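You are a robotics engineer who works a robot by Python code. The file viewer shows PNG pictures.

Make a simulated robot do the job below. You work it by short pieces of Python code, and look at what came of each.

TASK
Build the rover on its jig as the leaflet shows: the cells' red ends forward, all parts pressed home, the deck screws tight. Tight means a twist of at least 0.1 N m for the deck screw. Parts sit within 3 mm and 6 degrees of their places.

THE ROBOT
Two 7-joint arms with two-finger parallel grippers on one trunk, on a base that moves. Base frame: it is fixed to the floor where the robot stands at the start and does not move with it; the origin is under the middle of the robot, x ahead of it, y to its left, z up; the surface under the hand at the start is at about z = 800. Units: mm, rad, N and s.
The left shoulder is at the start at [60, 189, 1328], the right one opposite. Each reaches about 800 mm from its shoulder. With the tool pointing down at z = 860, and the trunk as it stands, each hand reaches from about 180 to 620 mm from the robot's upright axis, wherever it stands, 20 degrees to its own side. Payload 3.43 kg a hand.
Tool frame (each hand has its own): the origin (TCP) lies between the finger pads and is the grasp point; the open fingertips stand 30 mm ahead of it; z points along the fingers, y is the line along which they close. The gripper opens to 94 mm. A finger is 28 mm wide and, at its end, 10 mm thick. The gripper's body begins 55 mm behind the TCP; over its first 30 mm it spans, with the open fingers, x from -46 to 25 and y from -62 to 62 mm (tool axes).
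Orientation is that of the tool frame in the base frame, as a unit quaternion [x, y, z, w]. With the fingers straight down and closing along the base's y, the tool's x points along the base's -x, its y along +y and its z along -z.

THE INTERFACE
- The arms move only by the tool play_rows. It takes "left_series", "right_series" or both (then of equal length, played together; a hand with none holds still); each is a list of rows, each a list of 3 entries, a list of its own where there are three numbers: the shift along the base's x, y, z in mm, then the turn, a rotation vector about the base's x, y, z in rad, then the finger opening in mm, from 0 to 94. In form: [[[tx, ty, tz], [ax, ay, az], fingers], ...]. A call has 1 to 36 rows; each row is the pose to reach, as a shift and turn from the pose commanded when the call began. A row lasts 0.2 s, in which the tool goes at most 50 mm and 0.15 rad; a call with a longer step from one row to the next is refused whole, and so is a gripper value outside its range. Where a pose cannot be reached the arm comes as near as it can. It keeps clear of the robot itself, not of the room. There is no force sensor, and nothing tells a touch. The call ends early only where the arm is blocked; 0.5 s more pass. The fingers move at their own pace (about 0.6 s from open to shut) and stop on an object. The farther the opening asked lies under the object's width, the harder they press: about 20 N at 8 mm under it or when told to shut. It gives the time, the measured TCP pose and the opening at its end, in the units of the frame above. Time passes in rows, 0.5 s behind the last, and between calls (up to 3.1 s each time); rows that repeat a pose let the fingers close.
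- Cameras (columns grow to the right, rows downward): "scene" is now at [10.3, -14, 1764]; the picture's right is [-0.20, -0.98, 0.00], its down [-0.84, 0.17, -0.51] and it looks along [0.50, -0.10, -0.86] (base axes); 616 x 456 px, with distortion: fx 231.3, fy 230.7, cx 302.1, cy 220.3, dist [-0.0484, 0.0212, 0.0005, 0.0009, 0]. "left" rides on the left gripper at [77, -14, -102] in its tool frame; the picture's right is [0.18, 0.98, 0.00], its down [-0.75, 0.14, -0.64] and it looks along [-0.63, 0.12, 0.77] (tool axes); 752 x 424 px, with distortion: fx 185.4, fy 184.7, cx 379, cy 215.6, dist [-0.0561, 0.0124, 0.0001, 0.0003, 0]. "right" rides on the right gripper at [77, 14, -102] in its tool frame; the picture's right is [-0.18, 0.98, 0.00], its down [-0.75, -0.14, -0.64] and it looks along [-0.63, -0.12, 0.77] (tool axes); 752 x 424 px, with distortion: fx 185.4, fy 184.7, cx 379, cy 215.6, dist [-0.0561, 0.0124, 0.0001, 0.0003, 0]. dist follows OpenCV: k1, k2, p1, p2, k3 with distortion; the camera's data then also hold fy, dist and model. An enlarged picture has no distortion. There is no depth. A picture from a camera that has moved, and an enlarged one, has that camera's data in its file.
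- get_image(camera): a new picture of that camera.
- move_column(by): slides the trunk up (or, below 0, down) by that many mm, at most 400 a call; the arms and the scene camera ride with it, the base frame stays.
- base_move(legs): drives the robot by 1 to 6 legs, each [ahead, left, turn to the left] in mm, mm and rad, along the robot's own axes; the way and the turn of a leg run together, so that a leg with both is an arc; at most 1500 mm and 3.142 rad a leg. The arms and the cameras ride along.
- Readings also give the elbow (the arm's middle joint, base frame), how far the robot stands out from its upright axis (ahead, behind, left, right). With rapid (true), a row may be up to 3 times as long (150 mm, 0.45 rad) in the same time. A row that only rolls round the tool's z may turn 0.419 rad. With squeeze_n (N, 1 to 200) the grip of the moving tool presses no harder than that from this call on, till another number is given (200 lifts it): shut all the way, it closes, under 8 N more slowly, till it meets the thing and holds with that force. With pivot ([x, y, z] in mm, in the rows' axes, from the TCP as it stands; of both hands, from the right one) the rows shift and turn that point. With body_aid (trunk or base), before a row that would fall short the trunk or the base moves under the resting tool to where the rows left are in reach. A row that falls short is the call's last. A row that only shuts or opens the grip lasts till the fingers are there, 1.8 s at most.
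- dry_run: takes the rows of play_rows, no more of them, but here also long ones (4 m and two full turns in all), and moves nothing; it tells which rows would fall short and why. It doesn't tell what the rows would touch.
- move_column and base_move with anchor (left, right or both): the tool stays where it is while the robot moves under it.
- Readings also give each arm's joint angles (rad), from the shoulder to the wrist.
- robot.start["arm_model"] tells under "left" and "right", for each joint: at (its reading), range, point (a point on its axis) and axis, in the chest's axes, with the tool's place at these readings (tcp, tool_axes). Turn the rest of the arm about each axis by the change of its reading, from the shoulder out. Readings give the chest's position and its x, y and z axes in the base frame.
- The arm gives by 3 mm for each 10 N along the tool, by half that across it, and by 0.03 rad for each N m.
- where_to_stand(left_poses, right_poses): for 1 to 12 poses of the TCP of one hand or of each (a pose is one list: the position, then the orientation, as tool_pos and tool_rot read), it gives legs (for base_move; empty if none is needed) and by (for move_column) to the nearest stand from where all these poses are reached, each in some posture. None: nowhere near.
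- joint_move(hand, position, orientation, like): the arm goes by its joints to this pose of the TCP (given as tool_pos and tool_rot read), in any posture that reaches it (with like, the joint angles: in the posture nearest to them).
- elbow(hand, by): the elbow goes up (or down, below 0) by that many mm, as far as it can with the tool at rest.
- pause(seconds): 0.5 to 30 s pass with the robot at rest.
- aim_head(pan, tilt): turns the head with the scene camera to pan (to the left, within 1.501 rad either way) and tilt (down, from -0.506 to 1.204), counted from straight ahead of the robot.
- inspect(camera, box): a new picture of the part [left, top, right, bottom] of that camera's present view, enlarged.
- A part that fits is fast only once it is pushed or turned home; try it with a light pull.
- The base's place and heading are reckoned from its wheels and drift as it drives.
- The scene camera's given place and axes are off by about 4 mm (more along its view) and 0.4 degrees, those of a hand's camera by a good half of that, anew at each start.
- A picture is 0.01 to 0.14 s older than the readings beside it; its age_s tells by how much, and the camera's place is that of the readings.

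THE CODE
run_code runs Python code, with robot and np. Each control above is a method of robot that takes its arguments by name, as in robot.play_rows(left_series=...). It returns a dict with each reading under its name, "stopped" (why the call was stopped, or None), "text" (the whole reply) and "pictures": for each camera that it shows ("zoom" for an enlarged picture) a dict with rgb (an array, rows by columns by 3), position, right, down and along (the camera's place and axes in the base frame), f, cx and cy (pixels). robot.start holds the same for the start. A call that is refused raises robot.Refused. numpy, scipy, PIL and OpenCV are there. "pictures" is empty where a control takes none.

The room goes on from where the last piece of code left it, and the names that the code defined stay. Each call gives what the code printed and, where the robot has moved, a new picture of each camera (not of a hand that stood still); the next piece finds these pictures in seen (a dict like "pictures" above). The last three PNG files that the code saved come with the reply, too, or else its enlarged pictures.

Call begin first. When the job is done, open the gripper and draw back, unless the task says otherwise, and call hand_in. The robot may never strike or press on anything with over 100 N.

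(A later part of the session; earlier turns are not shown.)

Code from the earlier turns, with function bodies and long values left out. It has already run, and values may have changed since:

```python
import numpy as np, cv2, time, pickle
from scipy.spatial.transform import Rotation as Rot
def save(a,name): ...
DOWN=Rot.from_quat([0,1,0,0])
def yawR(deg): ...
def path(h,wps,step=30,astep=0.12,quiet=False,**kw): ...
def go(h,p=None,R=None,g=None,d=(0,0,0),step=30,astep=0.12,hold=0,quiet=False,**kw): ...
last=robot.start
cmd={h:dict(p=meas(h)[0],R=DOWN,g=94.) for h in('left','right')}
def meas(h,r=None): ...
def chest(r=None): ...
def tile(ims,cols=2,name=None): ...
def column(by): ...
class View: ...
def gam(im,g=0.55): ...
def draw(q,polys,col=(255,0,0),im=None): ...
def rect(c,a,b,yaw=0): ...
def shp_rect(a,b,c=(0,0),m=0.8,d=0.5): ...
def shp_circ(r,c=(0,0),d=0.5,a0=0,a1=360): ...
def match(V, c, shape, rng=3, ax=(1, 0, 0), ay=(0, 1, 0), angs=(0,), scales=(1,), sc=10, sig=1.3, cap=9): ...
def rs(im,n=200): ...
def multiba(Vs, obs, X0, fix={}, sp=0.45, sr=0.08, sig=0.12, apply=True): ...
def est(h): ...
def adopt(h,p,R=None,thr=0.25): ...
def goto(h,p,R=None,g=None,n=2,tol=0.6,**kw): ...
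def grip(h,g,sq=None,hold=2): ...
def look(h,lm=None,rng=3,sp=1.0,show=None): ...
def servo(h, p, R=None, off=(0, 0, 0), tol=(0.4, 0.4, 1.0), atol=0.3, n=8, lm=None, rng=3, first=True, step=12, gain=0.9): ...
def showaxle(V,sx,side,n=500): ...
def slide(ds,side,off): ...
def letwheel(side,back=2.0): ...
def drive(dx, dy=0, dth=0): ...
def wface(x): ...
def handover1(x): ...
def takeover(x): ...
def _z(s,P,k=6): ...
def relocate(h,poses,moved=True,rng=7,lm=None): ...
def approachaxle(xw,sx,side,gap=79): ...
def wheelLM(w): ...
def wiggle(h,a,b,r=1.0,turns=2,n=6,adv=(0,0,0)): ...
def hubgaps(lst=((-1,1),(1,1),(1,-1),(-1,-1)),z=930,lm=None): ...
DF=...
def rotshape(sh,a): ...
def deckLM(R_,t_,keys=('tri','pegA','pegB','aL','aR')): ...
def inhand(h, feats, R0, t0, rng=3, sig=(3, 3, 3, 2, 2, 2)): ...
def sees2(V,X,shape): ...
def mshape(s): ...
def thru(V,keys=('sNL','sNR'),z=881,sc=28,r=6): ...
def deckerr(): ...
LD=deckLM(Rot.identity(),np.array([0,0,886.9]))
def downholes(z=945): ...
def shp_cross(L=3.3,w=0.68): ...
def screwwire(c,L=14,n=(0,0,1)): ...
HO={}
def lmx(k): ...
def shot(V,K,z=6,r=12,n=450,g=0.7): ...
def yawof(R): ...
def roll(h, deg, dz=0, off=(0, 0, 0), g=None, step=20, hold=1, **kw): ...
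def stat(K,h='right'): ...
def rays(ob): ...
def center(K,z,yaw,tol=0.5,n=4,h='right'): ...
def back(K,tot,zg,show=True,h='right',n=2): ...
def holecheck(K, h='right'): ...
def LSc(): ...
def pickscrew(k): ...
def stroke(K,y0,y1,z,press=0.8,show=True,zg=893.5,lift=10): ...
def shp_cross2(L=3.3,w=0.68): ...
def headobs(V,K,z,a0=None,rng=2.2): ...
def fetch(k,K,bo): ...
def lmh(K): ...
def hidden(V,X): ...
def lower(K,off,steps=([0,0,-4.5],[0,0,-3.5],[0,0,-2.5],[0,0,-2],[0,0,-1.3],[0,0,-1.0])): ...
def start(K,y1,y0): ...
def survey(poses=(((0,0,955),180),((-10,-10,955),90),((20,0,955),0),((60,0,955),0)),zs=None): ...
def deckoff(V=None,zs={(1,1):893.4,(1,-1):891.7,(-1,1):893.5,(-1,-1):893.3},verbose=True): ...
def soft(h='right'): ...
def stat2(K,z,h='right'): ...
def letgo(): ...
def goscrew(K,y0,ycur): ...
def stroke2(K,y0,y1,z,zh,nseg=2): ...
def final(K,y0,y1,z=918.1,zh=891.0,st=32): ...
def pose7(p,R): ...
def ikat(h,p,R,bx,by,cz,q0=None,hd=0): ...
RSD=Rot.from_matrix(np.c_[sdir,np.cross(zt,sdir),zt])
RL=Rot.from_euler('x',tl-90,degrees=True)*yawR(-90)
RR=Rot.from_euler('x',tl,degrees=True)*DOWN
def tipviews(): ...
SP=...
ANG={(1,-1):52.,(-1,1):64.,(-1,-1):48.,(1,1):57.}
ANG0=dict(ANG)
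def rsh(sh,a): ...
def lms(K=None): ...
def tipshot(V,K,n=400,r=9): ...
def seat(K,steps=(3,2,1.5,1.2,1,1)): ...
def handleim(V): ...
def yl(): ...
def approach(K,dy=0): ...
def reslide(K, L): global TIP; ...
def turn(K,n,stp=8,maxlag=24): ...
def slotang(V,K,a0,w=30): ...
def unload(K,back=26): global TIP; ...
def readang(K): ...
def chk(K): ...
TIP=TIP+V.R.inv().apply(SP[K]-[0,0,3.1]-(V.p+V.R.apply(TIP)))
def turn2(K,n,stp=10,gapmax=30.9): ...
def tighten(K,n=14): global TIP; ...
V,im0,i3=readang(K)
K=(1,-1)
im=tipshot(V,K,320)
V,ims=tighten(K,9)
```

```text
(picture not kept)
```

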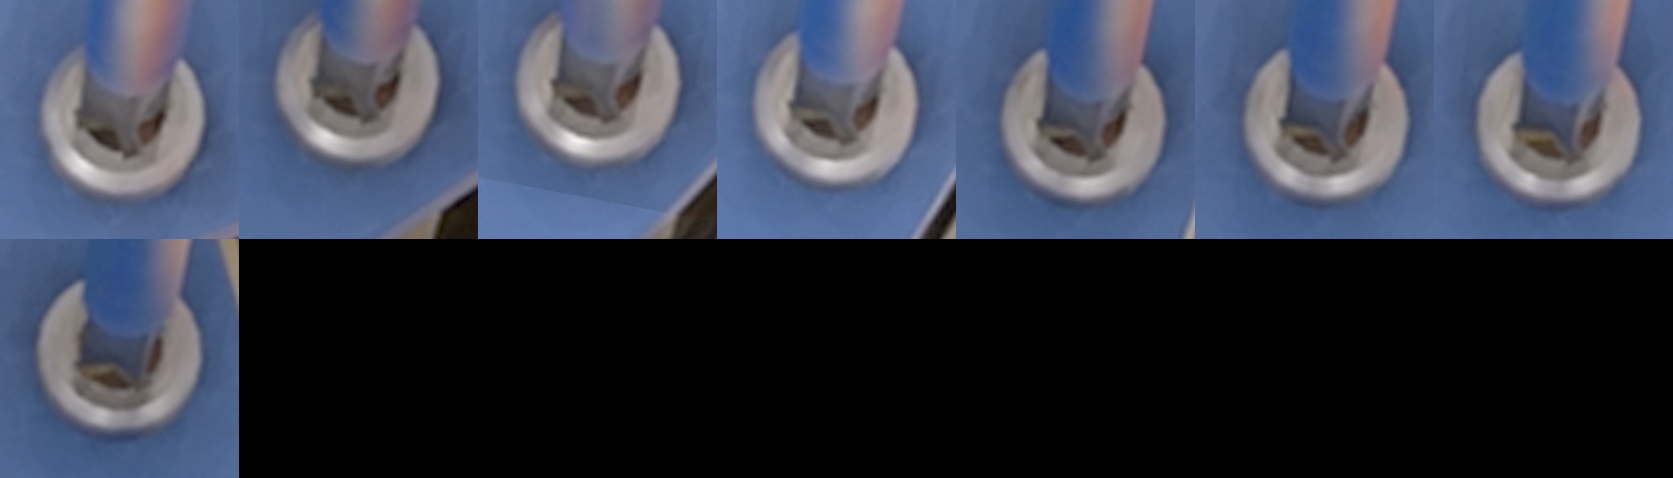

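```python
unload(K,32); V,im0,i3=readang(K)
go('right',p=[70,-20,1110],R=yawR(10),quiet=True,free=False); V=look('right',lms())
for k in HO: P,a,sc,im=headobs(V,k,890.6); print(k,P,a,round(sc,2),'was',ANG[k],'finger-tight',ANG0[k])
e,T=est('right'); adopt('right',e,T)
PL=np.array([-15,-70,1060.]); sd=RL.apply([1,0,0]); AX=PL+RL.apply([0,0,19]); PR=AX-55*sd+[0.8,0,0]
path('right',[dict(p=[10,-70,1140],R=DOWN),dict(p=[-15,-135,1140],R=Rot.from_euler('x',20,degrees=True)*DOWN),dict(p=PR,R=RR)],free=False,step=20,astep=0.08)
goto('right',PR,RR,n=1,free=False)
e,T=est('left'); adopt('left',e,T); zl=RL.apply([0,0,1])
path('left',[dict(p=[-60,170,1190],R=Rot.from_euler('x',-10,degrees=True)*yawR(-90),g=64),dict(p=[-20,40,1140],R=Rot.from_euler('x',-35,degrees=True)*yawR(-90)),dict(p=PL-65*zl,R=RL)],free=False,step=25,astep=0.1)
V=View('right'); V.cover([V.p+V.R.apply([0,0,s]) for s in (100,150,189)],6,40)
VL=View('left'); VL.cover([AX+sd*s for s in (0,30,60,90)],6,50)
tile([gam(V.plane(AX+45*sd,sd,-zl,85,20,10,10),0.7),gam(VL.plane(AX+45*sd,sd,[1,0,0],85,20,10,10),0.7)],1,'a.png')
```

```text
gap 29.4 lag 1.617861912732451
TIP [  1.61  -0.36 184.68]
right gap 28.9
(1, -1) [ 44.36 -48.01 890.6 ] 16.0 0.38
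(1, 1) [ 44.22  49.75 890.6 ] 31.0 0.47 was 31.0 finger-tight 57.0
(1, -1) [ 44.39 -48.08 890.6 ] 14.0 0.39 was 16.0 finger-tight 52.0
(-1, 1) [-45.57  49.57 890.6 ] 14.0 0.54 was 14.0 finger-tight 64.0
(-1, -1) [-45.42 -48.2  890.6 ] 33.0 0.41 was 33.0 finger-tight 48.0
right meas [ -13.89 -122.66 1090.26] err [ 0.31 -2.76  0.34] roterr(deg) [-0.29 -0.01 -0.07] gap 28.9 stopped None t 2225.2
right at [ -14.1  -120.54 1088.54] off [ 0.1  -0.64 -1.38] rot [-0.16  0.05  0.16] gap 28.9
left meas [ -15.16  -19.55 1097.96] err [-0.16  0.66 -3.82] roterr(deg) [0.45 0.09 0.11] gap 64.3 stopped None t 2231.4
at 2232 s; pictures: scene, right, left, n.png, a.png
```

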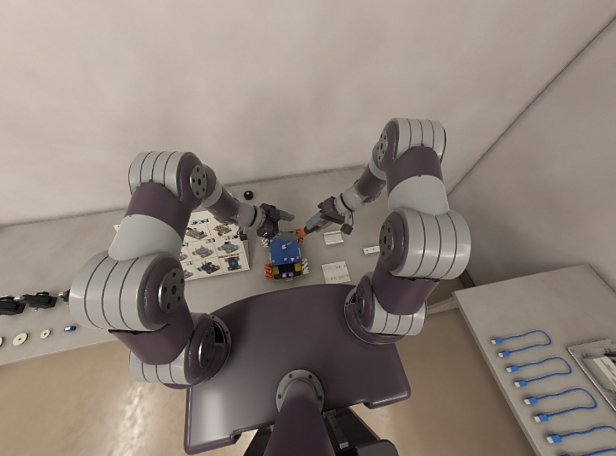

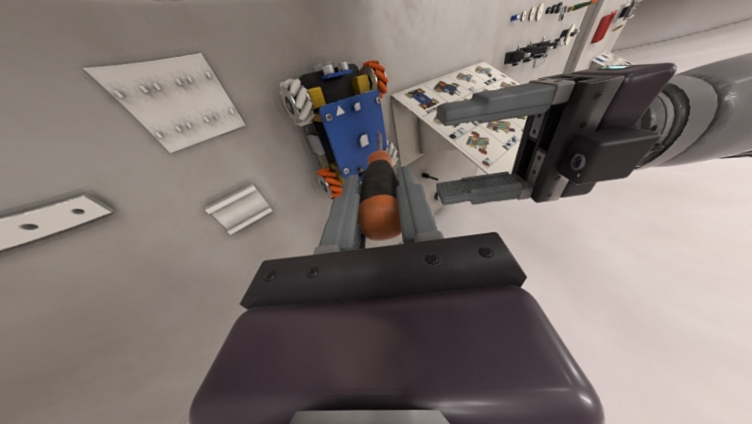

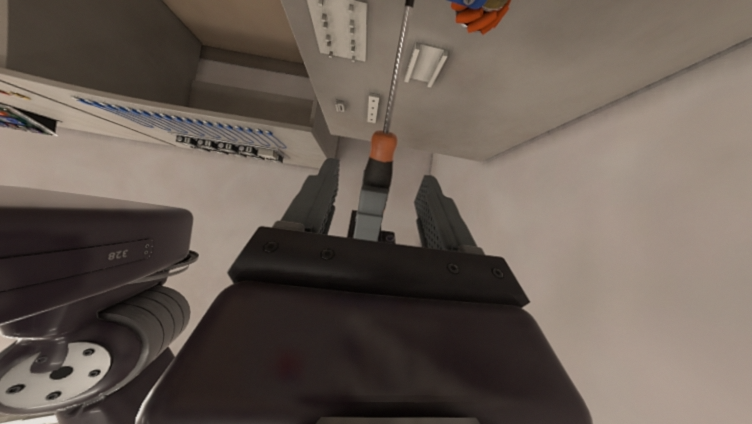

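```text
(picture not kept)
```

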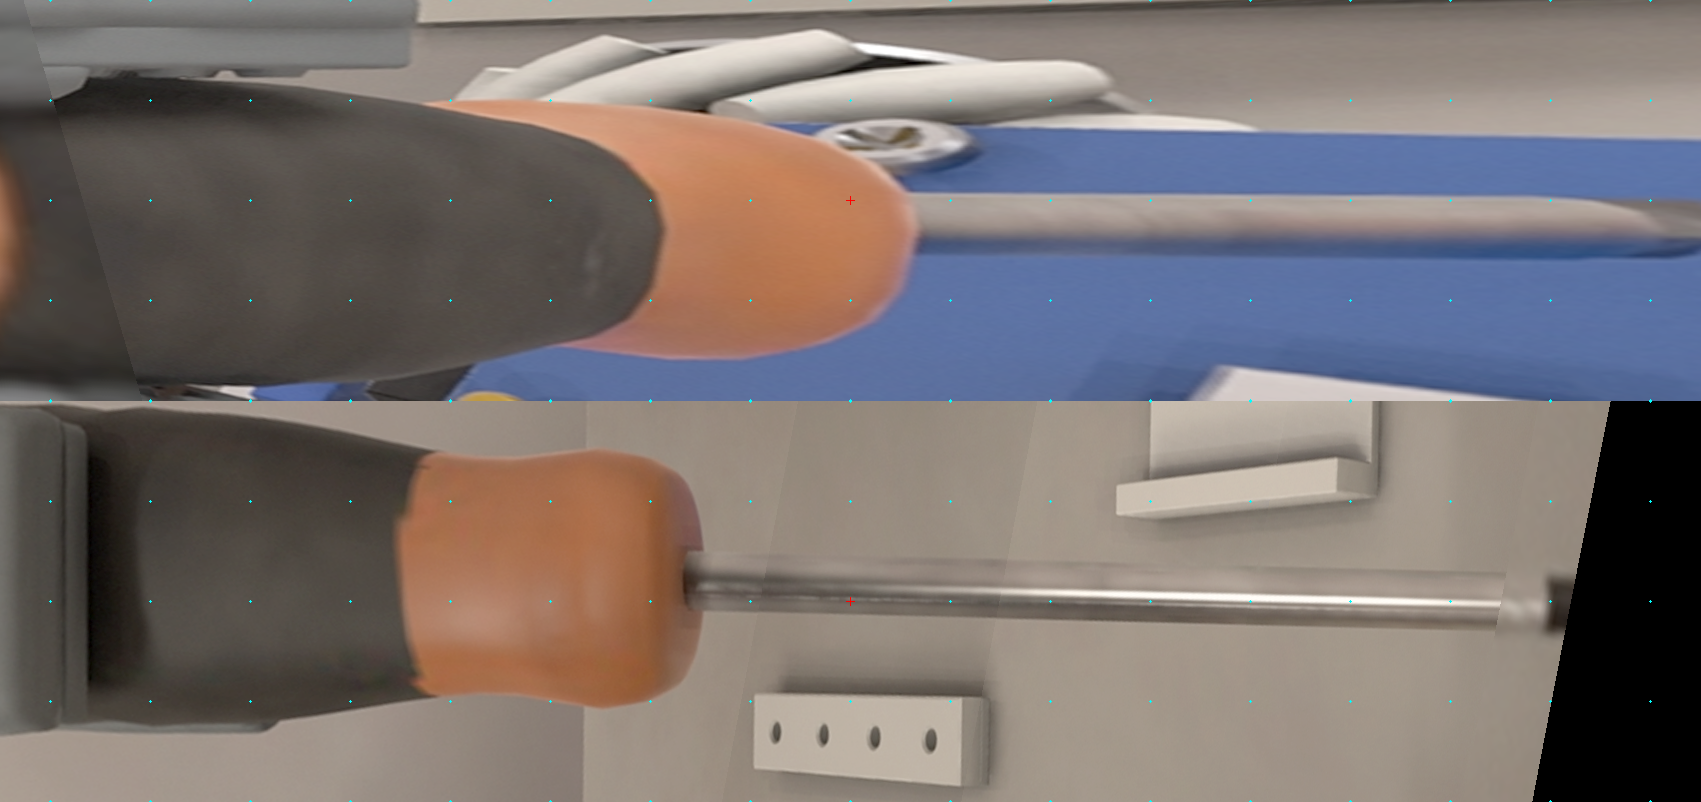

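```python
PL2=PL+[3.1,0,0]+1.7*zl
RL2=Rot.from_rotvec(np.radians(1.4)*np.cross(sd,[-1,0,0]))*RL; print(RL2.apply([1,0,0]))
e,T=est('left'); adopt('left',e,T)
goto('left',PL2-20*zl,RL2,n=0,free=False,step=15)
goto('left',PL2,RL2,n=1,free=False,step=8)
print(soft('left'))
go('right',g=60,hold=2,quiet=True,free=False,check=False,squeeze_n=200); print(last['left_finger_gap'],last['right_finger_gap'])
go('right',d=-75*sd+[0,0,-3],step=20,free=False)
go('right',p=[-40,-260,1150],R=DOWN,free=False)
VL=View('left'); print(VL.gap)
```

```text
[-0.02  0.64 -0.77]
left at [ -10.2   -57.03 1073.73] off [ 1.7  -1.05  1.97] rot [-0.04 -0.01  0.1 ] gap 64.3
left at [ -12.56  -71.48 1059.02] off [-0.66 -0.18  0.11] rot [-0.04  0.09 -0.02] gap 64.3
(30.6, 29.9)
29.9 60.1
right meas [ -14.67 -167.83 1142.96] err [-0.57  0.92 -0.03] roterr(deg) [-0.17  0.08 -0.04] gap 60.1 stopped None t 2243.9
right meas [ -39.18 -257.82 1147.56] err [ 0.82  2.18 -2.44] roterr(deg) [-0.01 -0.11 -0.38] gap 60.1 stopped None t 2245.5
30.1
at 2246 s; pictures: scene, right, left, n.png
```

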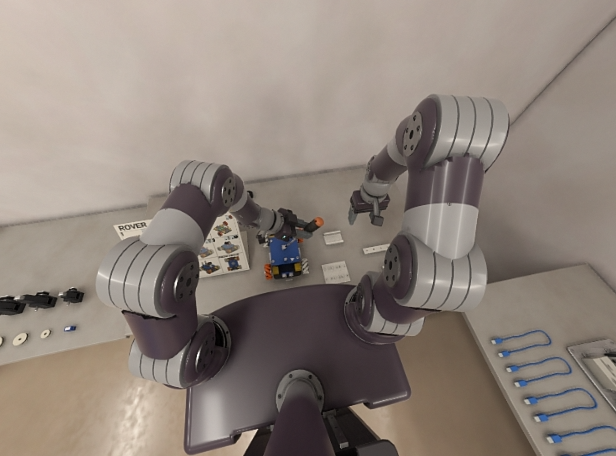

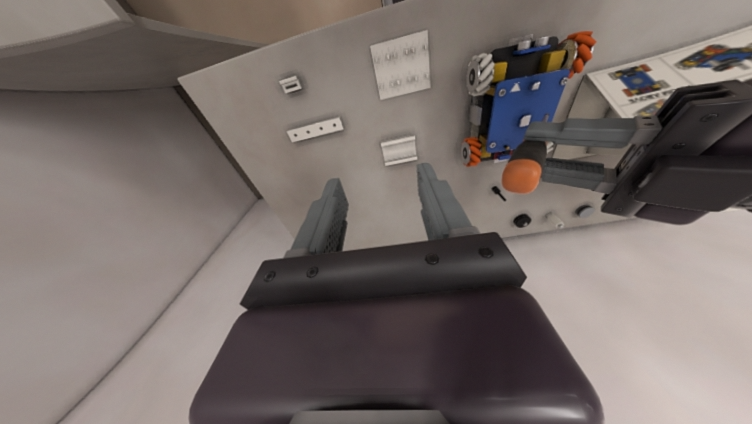

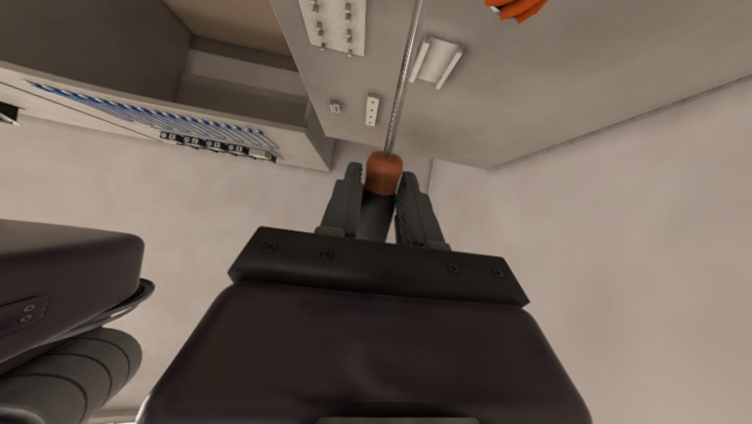

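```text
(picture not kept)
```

```python
path('left',[dict(p=[-20,30,1130],R=Rot.from_euler('x',-28,degrees=True)*yawR(-90)),dict(p=[-60,150,1220],R=yawR(-90)),dict(p=[-120,260,1275],R=yawR(-90))],free=False,step=25,astep=0.1)
column(-(chest()[0][2]-1220))
print(meas('left')[0],meas('right')[0])
drive(210,197,0)
path('left',[dict(p=[200,455,1160],R=yawR(-90)),dict(p=[275,455,1125]),dict(p=[305,460,1050]),dict(p=[350,468,880],R=RSD)],free=False,step=25)
print(last['left_finger_gap'],last['left_joint angles'])
VL=View('left'); VL.cover([VL.p+VL.R.apply([x,0,20]) for x in (30,60,90)],5,40)
VR=View('right'); tp=VL.p+VL.R.apply([130,0,20]); VR.cover([VL.p+VL.R.apply([x,0,20]) for x in (-70,0,60,130)],6,40)
Sc=View('scene'); Sc.cover([VL.p+VL.R.apply([x,0,20]) for x in (-70,0,60,130)],6,40)
c=VL.p+VL.R.apply([30,0,20]); ax=VL.R.apply([1,0,0]); up=VL.R.apply([0,0,-1])
tile([gam(VR.plane(c,ax,up,120,35,5,10),0.7),gam(Sc.plane(c,ax,up,120,35,5,10),0.7),gam(VL.plane(c,ax,np.cross(up,ax),120,35,5,10),0.7)],1,'a.png')
```

```text
left meas [-123.18  260.71 1274.96] err [-3.18  0.71 -0.04] roterr(deg) [-0.18 -0.15 -0.06] gap 30.1 stopped None t 2250.2
None [-393.19   10.68 1220.66] [-122.67  261.74 1168.66] [ -41.41 -257.8  1041.16]
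[-122.67  261.74 1168.66] [ -41.41 -257.8  1041.16]
drive None (array([-187.43,  202.24]), np.float64(0.028225686899832098)) [  84.53  456.58 1167.86] [ 167.52  -62.47 1041.86]
left meas [353.37 465.87 878.76] err [ 3.37 -2.13 -1.24] roterr(deg) [ 0.13 -0.19  0.05] gap 30.2 stopped None t 2259.9
30.2 [0.141, 1.107, 0.278, 1.148, 0.103, 0.614, -1.792]
at 2261 s; pictures: scene, right, left, n.png, a.png
```

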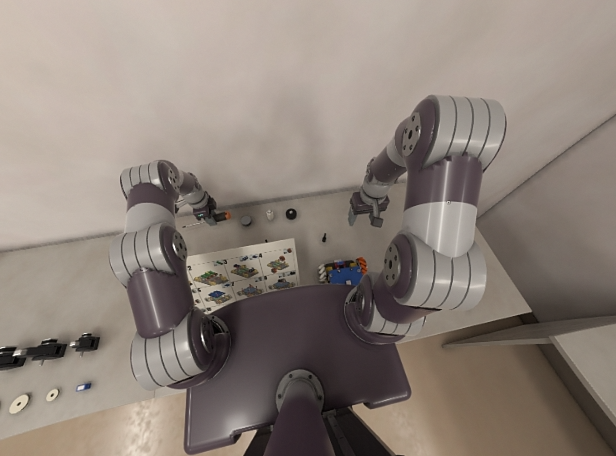

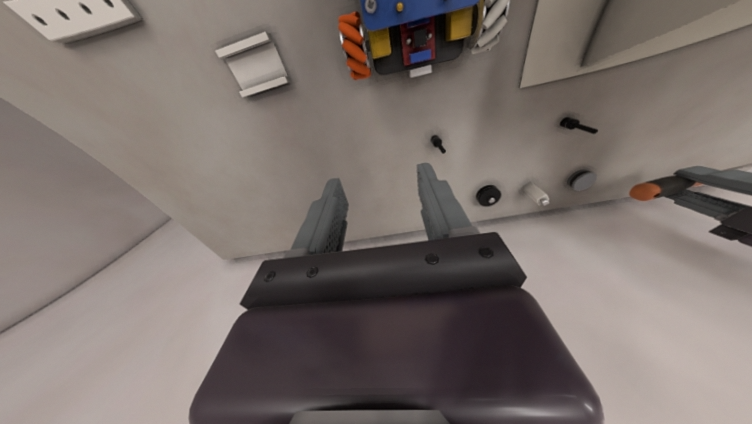

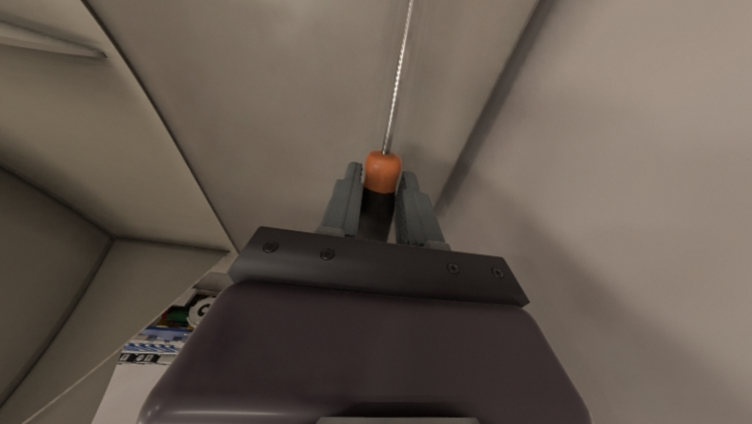

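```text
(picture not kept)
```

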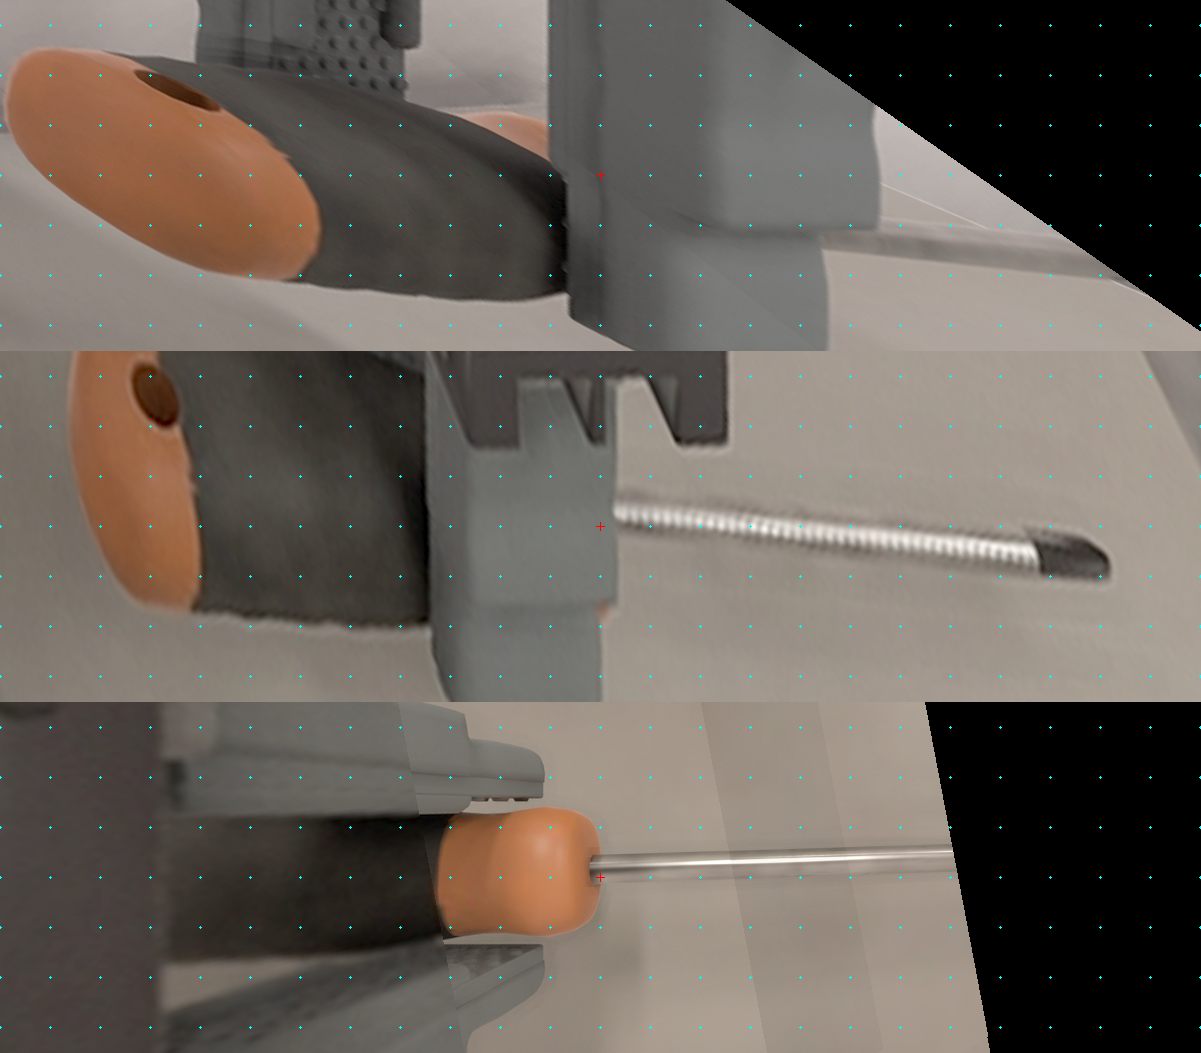

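```python
e,T=est('left'); adopt('left',e,T); Rp=Rot.from_euler('x',1,degrees=True)*yawR(-89)
goto('left',[353,467,843],Rp,n=1,free=False,step=10)
for d in (4,3,2,1.5,1.5):
    go('left',d=[0,0,-d],quiet=True,free=False,check=False,step=2); e,T=est('left'); lag=e[2]-cmd['left']['p'][2]; print(e,round(lag,1))
    if lag>2.0 or e[2]<831.5: break
grip('left',0,3); grip('left',36); grip('left',56,200)
go('left',d=[-5,0,60],free=False,step=15)
V=View('left'); V.area(812,(330,380),(380,610),4,25)
save(V.top(812,(320,400),(370,620),5,10),'a.png')
```

```text
left at [352.62 468.16 842.86] off [-0.38  1.16 -0.14] rot [0.18 0.17 0.04] gap 30.2
[351.45 467.13 838.01] -0.8
[351.61 466.96 834.91] -1.0
[351.67 467.5  833.72] -0.1
[351.66 467.42 833.49] 1.1
[351.66 467.42 833.47] 2.6
left gap 30.7
left gap 37.4
left gap 55.7
left meas [345.85 468.04 891.06] err [-1.78 -0.12  0.2 ] roterr(deg) [ 0.38 -0.04  0.09] gap 55.7 stopped None t 2275.0
at 2276 s; pictures: scene, left, n.png, a.png
```

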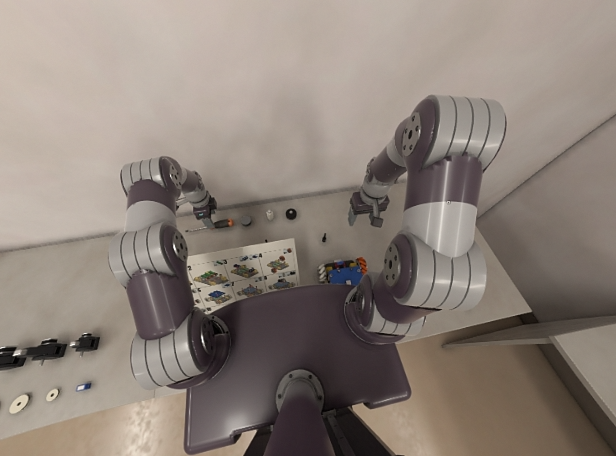

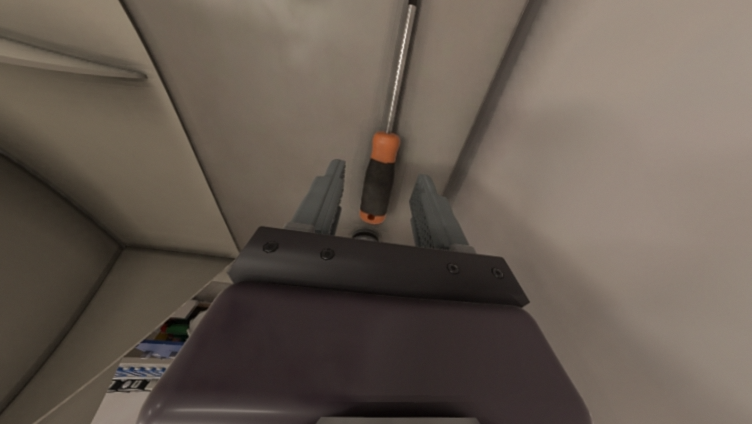

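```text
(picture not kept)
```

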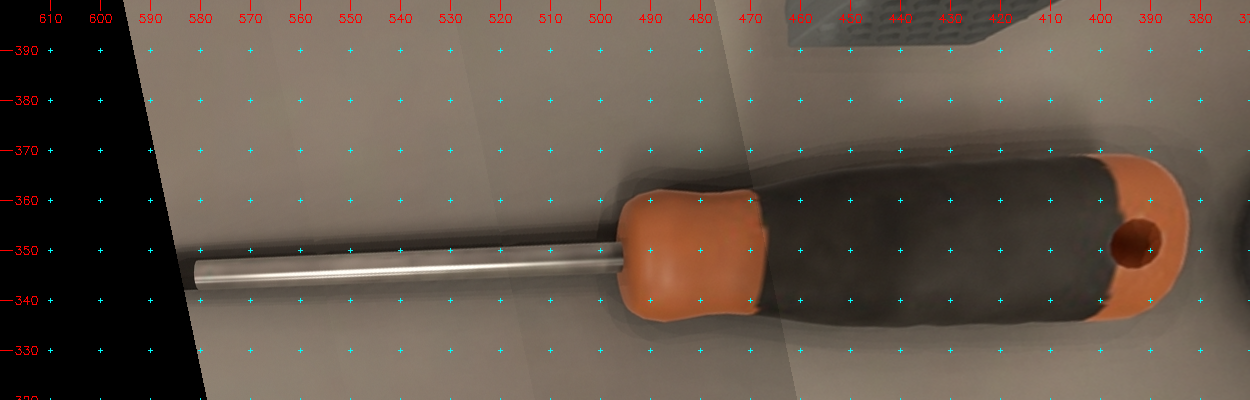

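```python
FV=[]
go('left',p=[340,440,940],free=False,quiet=True)
for p,yw in [((345,270,935),-80),((325,260,930),0),((368,225,935),0),((350,210,935),60)]:
    go('left',p=p,R=yawR(yw),free=False); V=View('left')
    V.cover([[358,228,z] for z in (805,835,860)]+[[358+dx,138+dy,820] for dx in(-15,15) for dy in (-15,15)]+[[358,330,815]],6,70); FV.append(V)
print(last['left_joint angles'])
tile([gam(V.virt([358,228,835],45,480),0.8) for V in FV]+[gam(V.virt([358,138,820],45,480),0.6) for V in FV],4,'a.png')
```

```text
left meas [342.21 268.31 933.36] err [-2.79 -1.69 -1.64] roterr(deg) [ 0.65 -0.01  0.01] gap 55.7 stopped None t 2278.7
left meas [324.1  259.99 929.66] err [-0.9  -0.01 -0.34] roterr(deg) [0.38 0.31 0.21] gap 55.7 stopped None t 2281.9
left meas [366.41 225.95 935.56] err [-1.59  0.95  0.56] roterr(deg) [ 0.26  0.32 -0.15] gap 55.7 stopped None t 2283.4
left meas [349.59 211.07 936.16] err [-0.41  1.07  1.16] roterr(deg) [-0.5   0.27  0.1 ] gap 55.7 stopped None t 2286.1
[-0.393, 1.056, 0.234, 1.084, 0.014, 0.768, 1.398]
at 2287 s; pictures: scene, left, n.png, a.png
```

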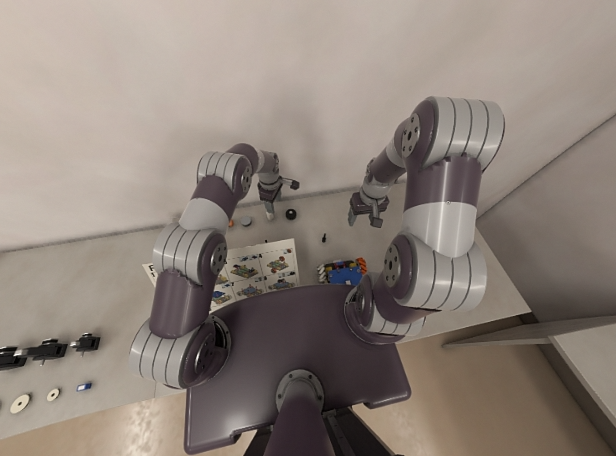

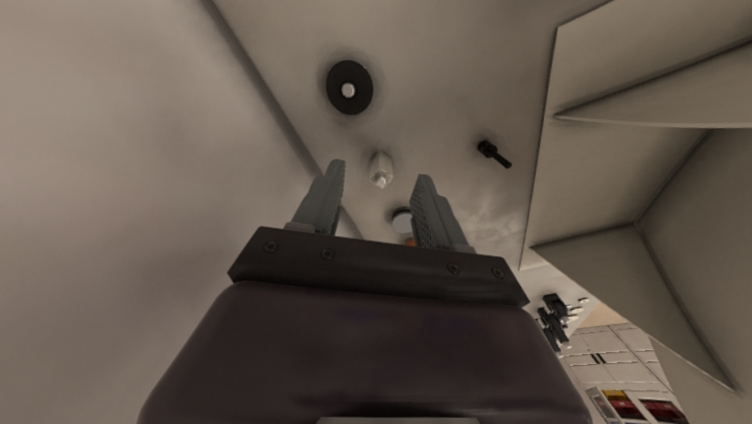

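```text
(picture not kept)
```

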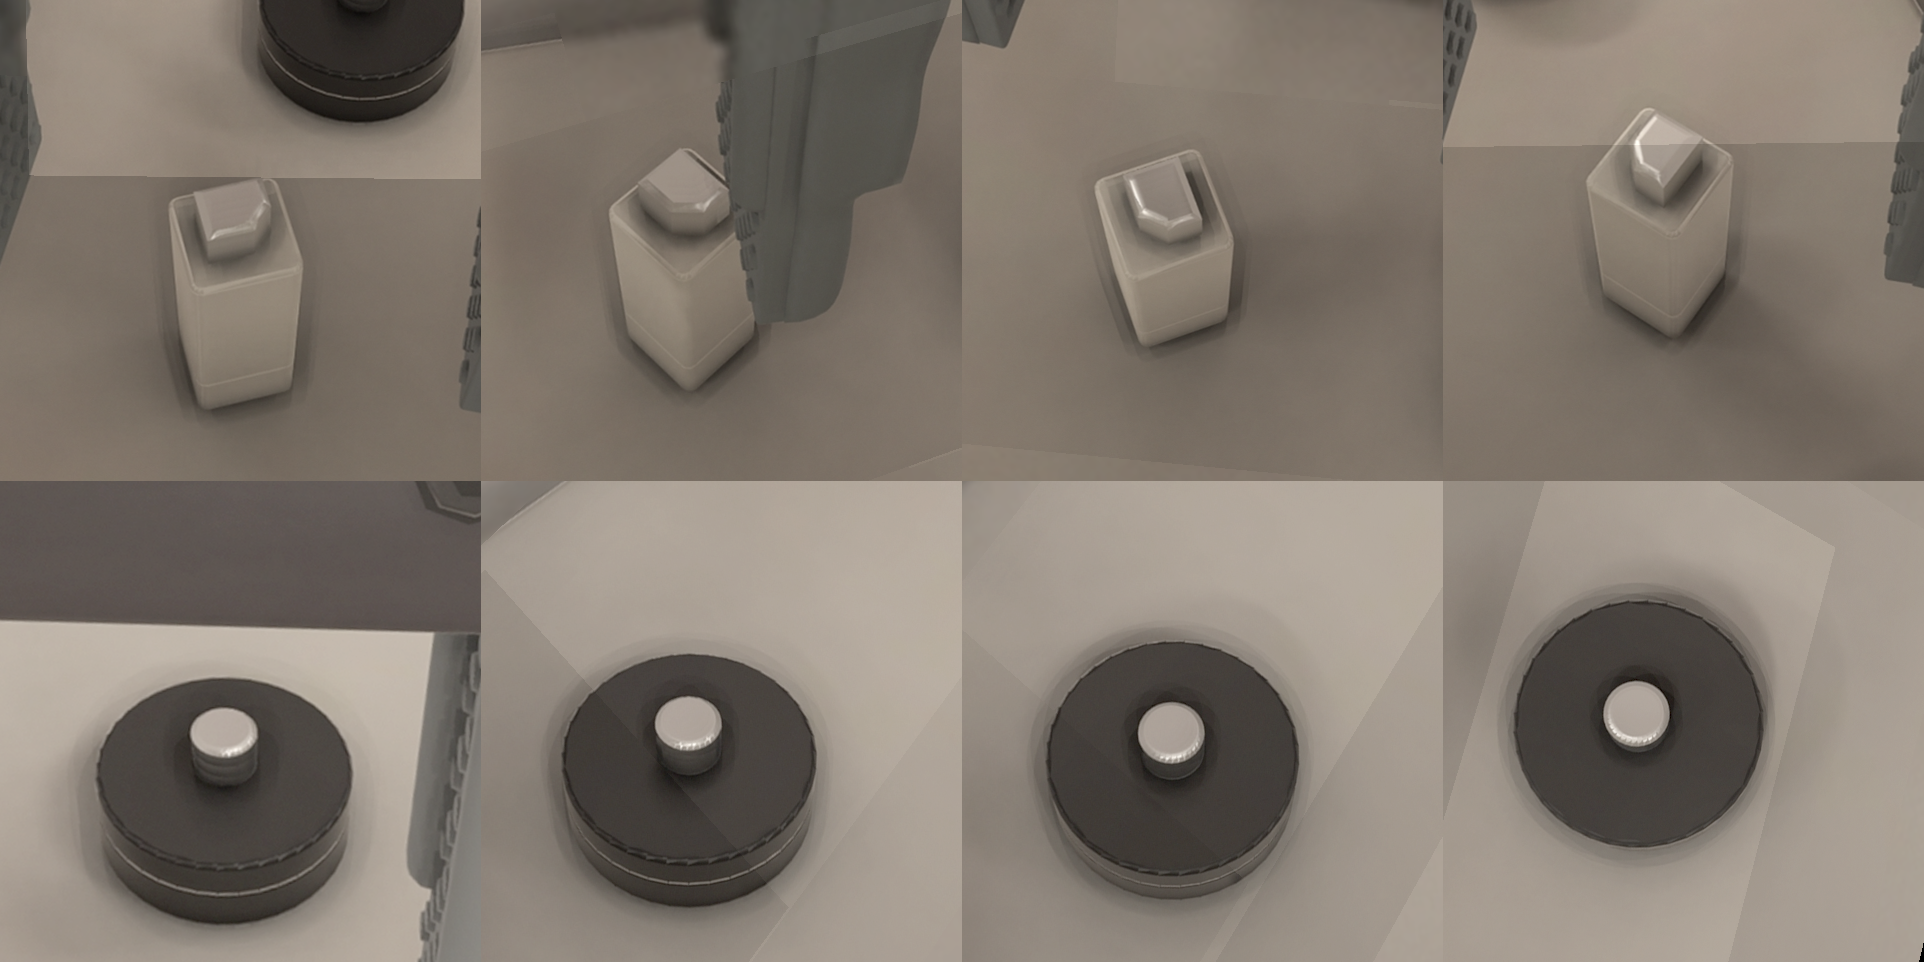

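```python
print(DF['pegB'] if isinstance(DF['pegB'],tuple) else DF['pegB'].shape, LD['pegB'][1][::6].round(2))
def loc3(Vs,c,shape,rng=5,angs=(0,),scales=(1,),thr=0.25,n=240,it=2):
    c=np.array(c,float)
    for k in range(it):
        ob=[];ims=[];info=[]
        for V in Vs:
            P,a,s_,sc,im=match(V,c,shape,rng if k==0 else 2,angs=angs,scales=scales); info.append((round(float(a),1),round(float(s_),3),round(sc,2))); ims.append(rs(im,n))
            if sc>thr: ob.append((V.o,P))
        c=rays(ob); res=[round(float(np.linalg.norm(np.cross(c-o,(P-o)/np.linalg.norm(P-o)))),2) for o,P in ob]
    print(c,info,res); return c,info,ims
c1,i1_,m1=loc3(FV,[358,138,827],shp_circ(6),6,scales=(0.9,1,1.05))
c2,i2_,m2=loc3(FV,[c1[0],c1[1],817],shp_circ(23),4,scales=(0.97,1,1.03))
tile(m1+m2+[rs(V.at([358,228,852],20,6,5),240) for V in FV],4,'a.png')
```

```text
([-46, 0, 8], array([[ 5.  ,  4.2 , -1.  , -0.  ],
       [ 5.  ,  3.7 , -1.  , -0.  ],
       [ 5.  ,  3.2 , -1.  , -0.  ],
       [ 5.  ,  2.7 , -1.  , -0.  ],
       [ 5.  ,  2.2 , -1.  , -0.  ],
       [ 5.  ,  1.7 , -1.  , -0.  ],
       [ 5.  ,  1.2 , -1.  , -0.  ],
       [ 5.  ,  0.7 , -1.  , -0.  ],
       [ 5.  ,  0.2 , -1.  , -0.  ],
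       [ 5.  , -0.3 , -1.  , -0.  ],
       [ 5.  , -0.8 , -1.  , -0.  ],
       [ 5.  , -1.3 , -1.  , -0.  ],
       [ 5.  , -1.8 , -1.  , -0.  ],
       [ 5.  , -2.3 , -1.  , -0.  ],
       [ 5.  , -2.8 , -1.  , -0.  ],
       [ 5.  , -3.3 , -1.  , -0.  ],
       [ 5.  , -3.8 , -1.  , -0.  ],
       [ 4.2 , -5.  ,  0.  ,  1.  ],
       [ 3.7 , -5.  ,  0.  ,  1.  ],
       [ 3.2 , -5.  ,  0.  ,  1.  ],
       [ 2.7 , -5.  ,  0.  ,  1.  ],
       [ 2.2 , -5.  ,  0.  ,  1.  ],
       [ 1.7 , -5.  ,  0.  ,  1.  ],
       [ 1.2 , -5.  ,  0.  ,  1.  ],
       [ 0.7 , -5.  ,  0.  ,  1.  ],
       [ 0.2 , -5.  ,  0.  ,  1.  ],
       [-0.3 , -5.  ,  0.  ,  1.  ],
       [-0.8 , -5.  ,  0.  ,  1.  ],
       [-1.3 , -5.  ,  0.  ,  1.  ],
       [-2.77, -4.43,  0.71,  0.71],
       [-3.12, -4.08,  0.71,  0.71],
       [-3.47, -3.73,  0.71,  0.71],
       [-3.83, -3.37,  0.71,  0.71],
       [-4.18, -3.02,  0.71,  0.71],
       [-5.  , -1.4 ,  1.  , -0.  ],
       [-5.  , -0.9 ,  1.  , -0.  ],
       [-5.  , -0.4 ,  1.  , -0.  ],
       [-5.  ,  0.1 ,  1.  , -0.  ],
       [-5.  ,  0.6 ,  1.  , -0.  ],
       [-5.  ,  1.1 ,  1.  , -0.  ],
       [-5.  ,  1.6 ,  1.  , -0.  ],
       [-5.  ,  2.1 ,  1.  , -0.  ],
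       [-5.  ,  2.6 ,  1.  , -0.  ],
       [-5.  ,  3.1 ,  1.  , -0.  ],
       [-5.  ,  3.6 ,  1.  , -0.  ],
       [-5.  ,  4.1 ,  1.  , -0.  ],
       [-4.2 ,  5.  ,  0.  , -1.  ],
       [-3.7 ,  5.  ,  0.  , -1.  ],
       [-3.2 ,  5.  ,  0.  , -1.  ],
       [-2.7 ,  5.  ,  0.  , -1.  ],
       [-2.2 ,  5.  ,  0.  , -1.  ],
       [-1.7 ,  5.  ,  0.  , -1.  ],
       [-1.2 ,  5.  ,  0.  , -1.  ],
       [-0.7 ,  5.  ,  0.  , -1.  ],
       [-0.2 ,  5.  ,  0.  , -1.  ],
       [ 0.3 ,  5.  ,  0.  , -1.  ],
       [ 0.8 ,  5.  ,  0.  , -1.  ],
       [ 1.3 ,  5.  ,  0.  , -1.  ],
       [ 1.8 ,  5.  ,  0.  , -1.  ],
       [ 2.3 ,  5.  ,  0.  , -1.  ],
       [ 2.8 ,  5.  ,  0.  , -1.  ],
       [ 3.3 ,  5.  ,  0.  , -1.  ],
       [ 3.8 ,  5.  ,  0.  , -1.  ]])) [[ 5.    4.2  -1.    0.  ]
 [ 5.    1.2  -1.    0.  ]
 [ 5.   -1.8  -1.    0.  ]
 [ 3.7  -5.    0.    1.  ]
 [ 0.7  -5.    0.    1.  ]
 [-3.12 -4.08  0.71  0.71]
 [-5.   -0.4   1.    0.  ]
 [-5.    2.6   1.    0.  ]
 [-3.2   5.    0.   -1.  ]
 [-0.2   5.    0.   -1.  ]
 [ 2.8   5.    0.   -1.  ]]
Traceback (most recent call last):
  File "code215", line 11, in <module>
    c1,i1_,m1=loc3(FV,[358,138,827],shp_circ(6),6,scales=(0.9,1,1.05))
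              ~~~~^^^^^^^^^^^^^^^^^^^^^^^^^^^^^^^^^^^^^^^^^^^^^^^^^^^^
  File "code215", line 9, in loc3
    c=rays(ob); res=[round(float(np.linalg.norm(np.cross(c-o,(P-o)/np.linalg.norm(P-o)))),2) for o,P in ob]
  File "code140", line 16, in rays
    return np.linalg.solve(A,b)
           ~~~~~~~~~~~~~~~^^^^^
numpy.linalg.LinAlgError: Singular matrix
at 2287 s; pictures: none, as the robot has not moved
```

```python
def vray(V,c,r,n,uv,up=(0,0,1)):
    c=np.array(c,float); a=c-V.o; a/=np.linalg.norm(a); x=np.cross(a,up); x/=np.linalg.norm(x); y=np.cross(a,x); s=n/2/r
    return (V.o,c+x*(uv[0]-n/2)/s+y*(uv[1]-n/2)/s)
g1=rays([vray(V,[358,138,820],45,480,uv) for V,uv in zip(FV,[(224,249),(208,239),(209,250),(194,231)])])
g2=rays([vray(V,[358,228,835],45,480,uv) for V,uv in zip(FV,[(232,205),(206,180),(198,190),(224,145)])]); print(g1,g2)
c1,i1_,m1=loc3(FV,g1-[0,0,1],shp_circ(6),3,scales=(0.95,1,1.05))
c2,i2_,m2=loc3(FV,[c1[0],c1[1],c1[2]-10],shp_circ(23),3,scales=(0.97,1,1.03))
PEG=DF['pegB'][1]
c3,i3_,m3=loc3([FV[0],FV[2],FV[3]],g2-[0,0,1],PEG,3,angs=np.arange(-180,180,4.),it=1)
tile(m1+m2+m3+[rs(FV[2].at(g2-[0,0,8],20,6,5),240)],4,'a.png')
```

```text
[359.2  145.71 826.08] [357.1  234.83 859.21]
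[359.16 145.9  825.7 ] [(0.0, 1.0, 0.64), (0.0, 1.0, 0.66), (0.0, 1.0, 0.68), (0.0, 1.0, 0.7)] [0.51, 0.46, 0.6, 0.62]
[359.05 145.97 816.02] [(0.0, 1.03, 0.45), (0.0, 1.03, 0.44), (0.0, 1.03, 0.44), (0.0, 1.03, 0.5)] [0.55, 0.49, 0.54, 0.55]
[357.19 235.89 858.7 ] [(-56.0, 1.0, 0.3), (-56.0, 1.0, 0.36), (-56.0, 1.0, 0.31)] [0.33, 0.46, 0.35]
at 2287 s; pictures: a.png
```

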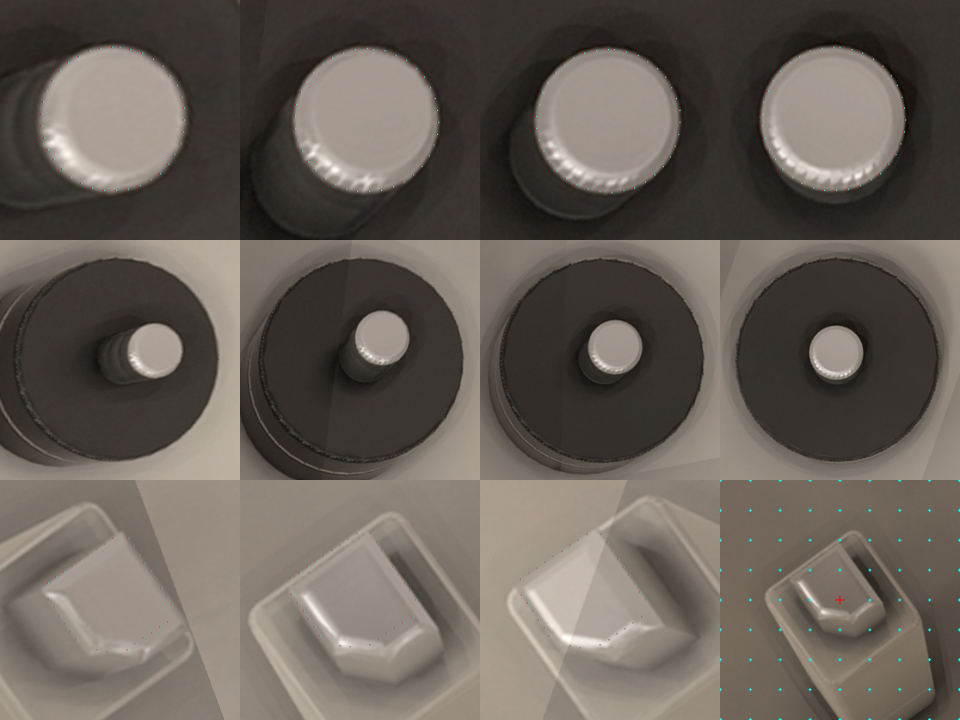

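```python
def fitall(Vs,feats):
    # feats: name -> (guess, shape, angs); bundle adjust
    for it in range(2):
        obs=[{} for V in Vs]; inf={}
        for k,(c,sh,angs,thr) in feats.items():
            inf[k]=[]
            for V,o in zip(Vs,obs):
                if not V.sees(c) or hidden(V,c): continue
                V.cover([c],6,70); P,a,s_,sc,im=match(V,c,sh,2.5 if it==0 else 1.2,angs=angs); inf[k].append((round(float(a),1),round(sc,2)))
                if sc>thr: o[k]=P
        X,E,res=multiba(Vs,obs,{k:np.array(f[0],float) for k,f in feats.items()})
        feats={k:((X[k] if k in X else f[0]),)+tuple(f[1:]) for k,f in feats.items()}
    for k in feats: print(k,feats[k][0],inf[k])
    print('res max',res.max()); return {k:f[0] for k,f in feats.items()}
F=fitall(FV,dict(spin=(c1,shp_circ(6),(0,),0.4),lb=(c2,shp_circ(23.7),(0,),0.3),mpeg=(c3,PEG,np.arange(-60,-52,0.5),0.25)))
for a in (18,19,20):
    print(a,[ (lambda r:(r[0].round(1),r[1],round(r[3],2)))(match(V,[F['mpeg'][0],F['mpeg'][1],850],shp_rect(a,a,m=1.5),2,angs=np.arange(-59,-53,0.5))) for V in (FV[0],FV[2],FV[3])])
def boxw(c,a,b,z0,z1,yaw):
    r0=rect([c[0],c[1],z0],a,b,yaw); r1=rect([c[0],c[1],z1],a,b,yaw); return [r0,r1]+[[r0[i],r1[i]] for i in range(4)]
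ims=[]
for V in (FV[0],FV[2],FV[3]):
    q=V.virt([357,235,830],35,600); ims.append(draw(q,boxw(F['mpeg'],20,20,799,850,-56),im=gam(q,0.8)))
tile(ims,3,'a.png')
```

```text
spin [359.1  145.93 825.83] [(0.0, 0.64), (0.0, 0.67), (0.0, 0.68), (0.0, 0.7)]
lb [358.97 146.02 816.15] [(0.0, 0.45), (0.0, 0.44), (0.0, 0.5), (0.0, 0.51)]
mpeg [357.05 235.71 858.94] [(-55.0, 0.31), (-55.0, 0.32), (-55.0, 0.38), (-54.0, 0.32)]
res max 0.13974353752408894
18 [(array([357. , 233.8, 850. ]), np.float64(-53.5), 0.26), (array([356.9, 235.3, 850. ]), np.float64(-53.5), 0.29), (array([356.1, 236.4, 850. ]), np.float64(-54.5), 0.26)]
19 [(array([356.3, 234.1, 850. ]), np.float64(-54.5), 0.39), (array([356.7, 234.8, 850. ]), np.float64(-54.0), 0.34), (array([356.4, 236. , 850. ]), np.float64(-54.5), 0.34)]
20 [(array([356.5, 234.7, 850. ]), np.float64(-53.5), 0.27), (array([355.6, 235.5, 850. ]), np.float64(-54.5), 0.3), (array([356.3, 235.3, 850. ]), np.float64(-55.0), 0.28)]
at 2287 s; pictures: a.png
```

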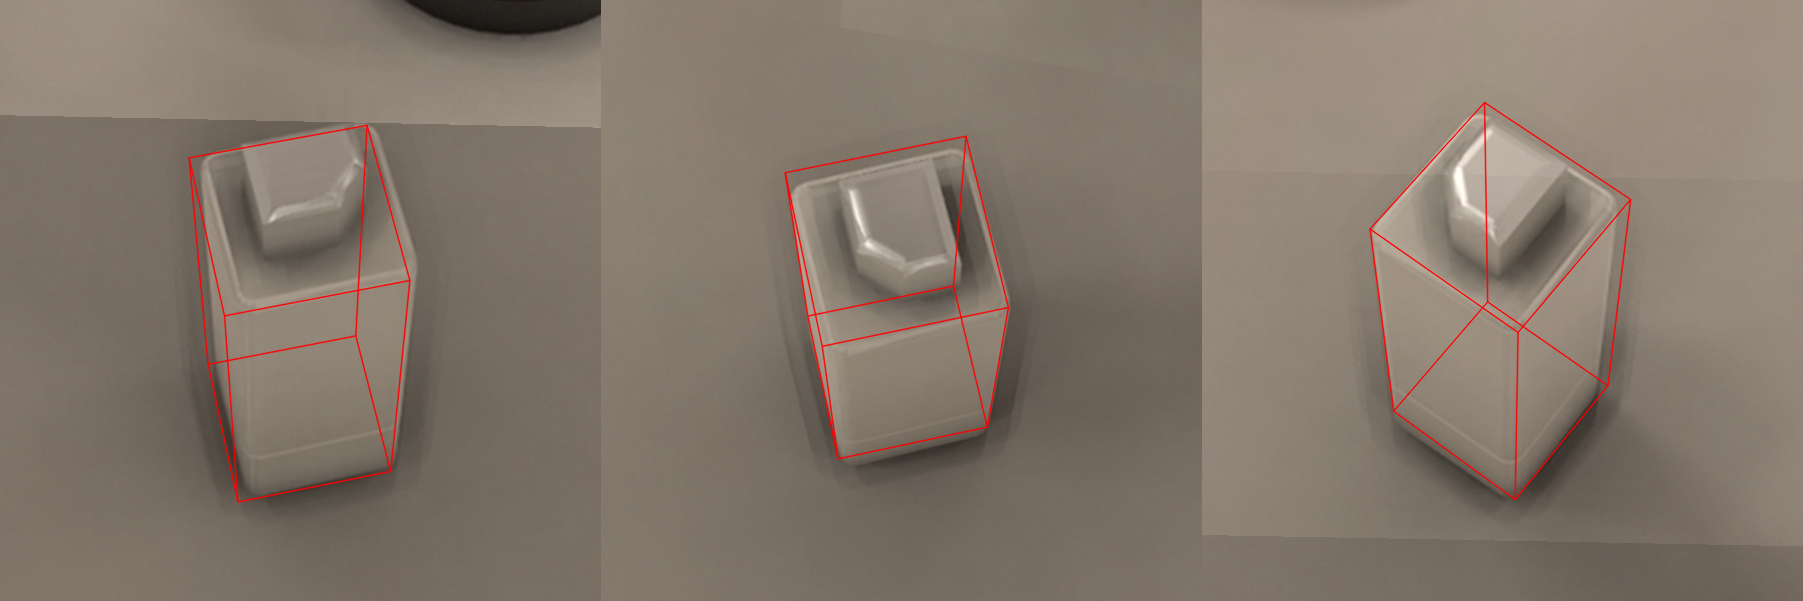

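```python
MC=np.array([356.4,235.1,850.]); MY=-54.5
LF={'spin':(F['spin'],shp_circ(6),0.45),'lb':(F['lb'],shp_circ(23.7),0.33),'mpeg':(F['mpeg'],rsh(PEG,MY),0.25)}
e,T=est('left'); adopt('left',e,T)
go('left',p=[345,235,925],R=yawR(MY),g=42,free=False,quiet=True)
V=servo('left',MC+[0,0,48],yawR(MY),lm=LF,tol=(0.8,0.8,1.5),atol=0.4,n=3)
V=servo('left',MC,yawR(MY),lm=LF,tol=(0.4,0.4,0.8),atol=0.35,n=6,step=10)
V.cover([MC-[0,0,30]],5,80); q=V.virt(MC-[0,0,22],35,700); save(draw(q,boxw(MC,19,19,799,851,MY),im=gam(q,0.8)),'a.png')
```

```text
servo 1 err [-0.16 -0.47  0.12] rot [-0.17  0.1  -0.17] tcp [356.24 234.63 898.12] loc {'mpeg': 0.34} gap 41.6
servo 3 err [0.03 0.2  0.1 ] rot [ 0.05 -0.04 -0.22] tcp [356.43 235.3  850.1 ] loc {'mpeg': 0.31} gap 41.6
at 2298 s; pictures: scene, left, n.png, a.png
```

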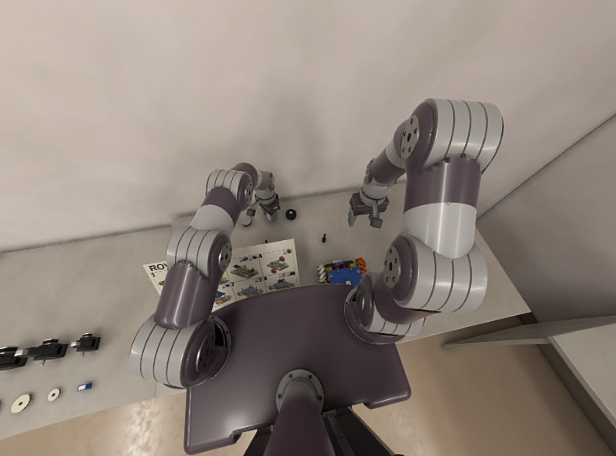

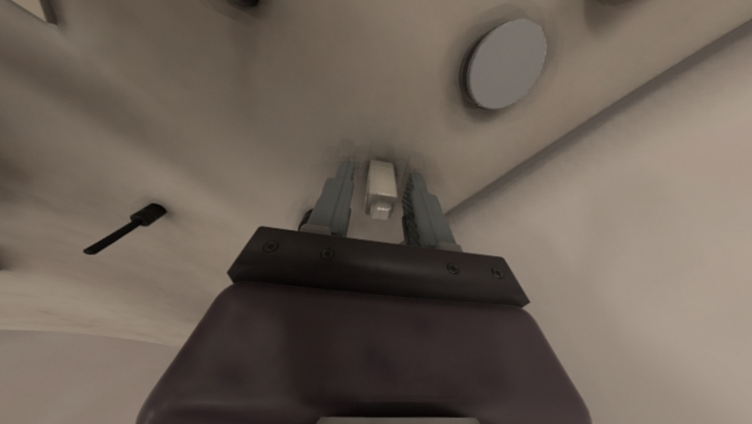

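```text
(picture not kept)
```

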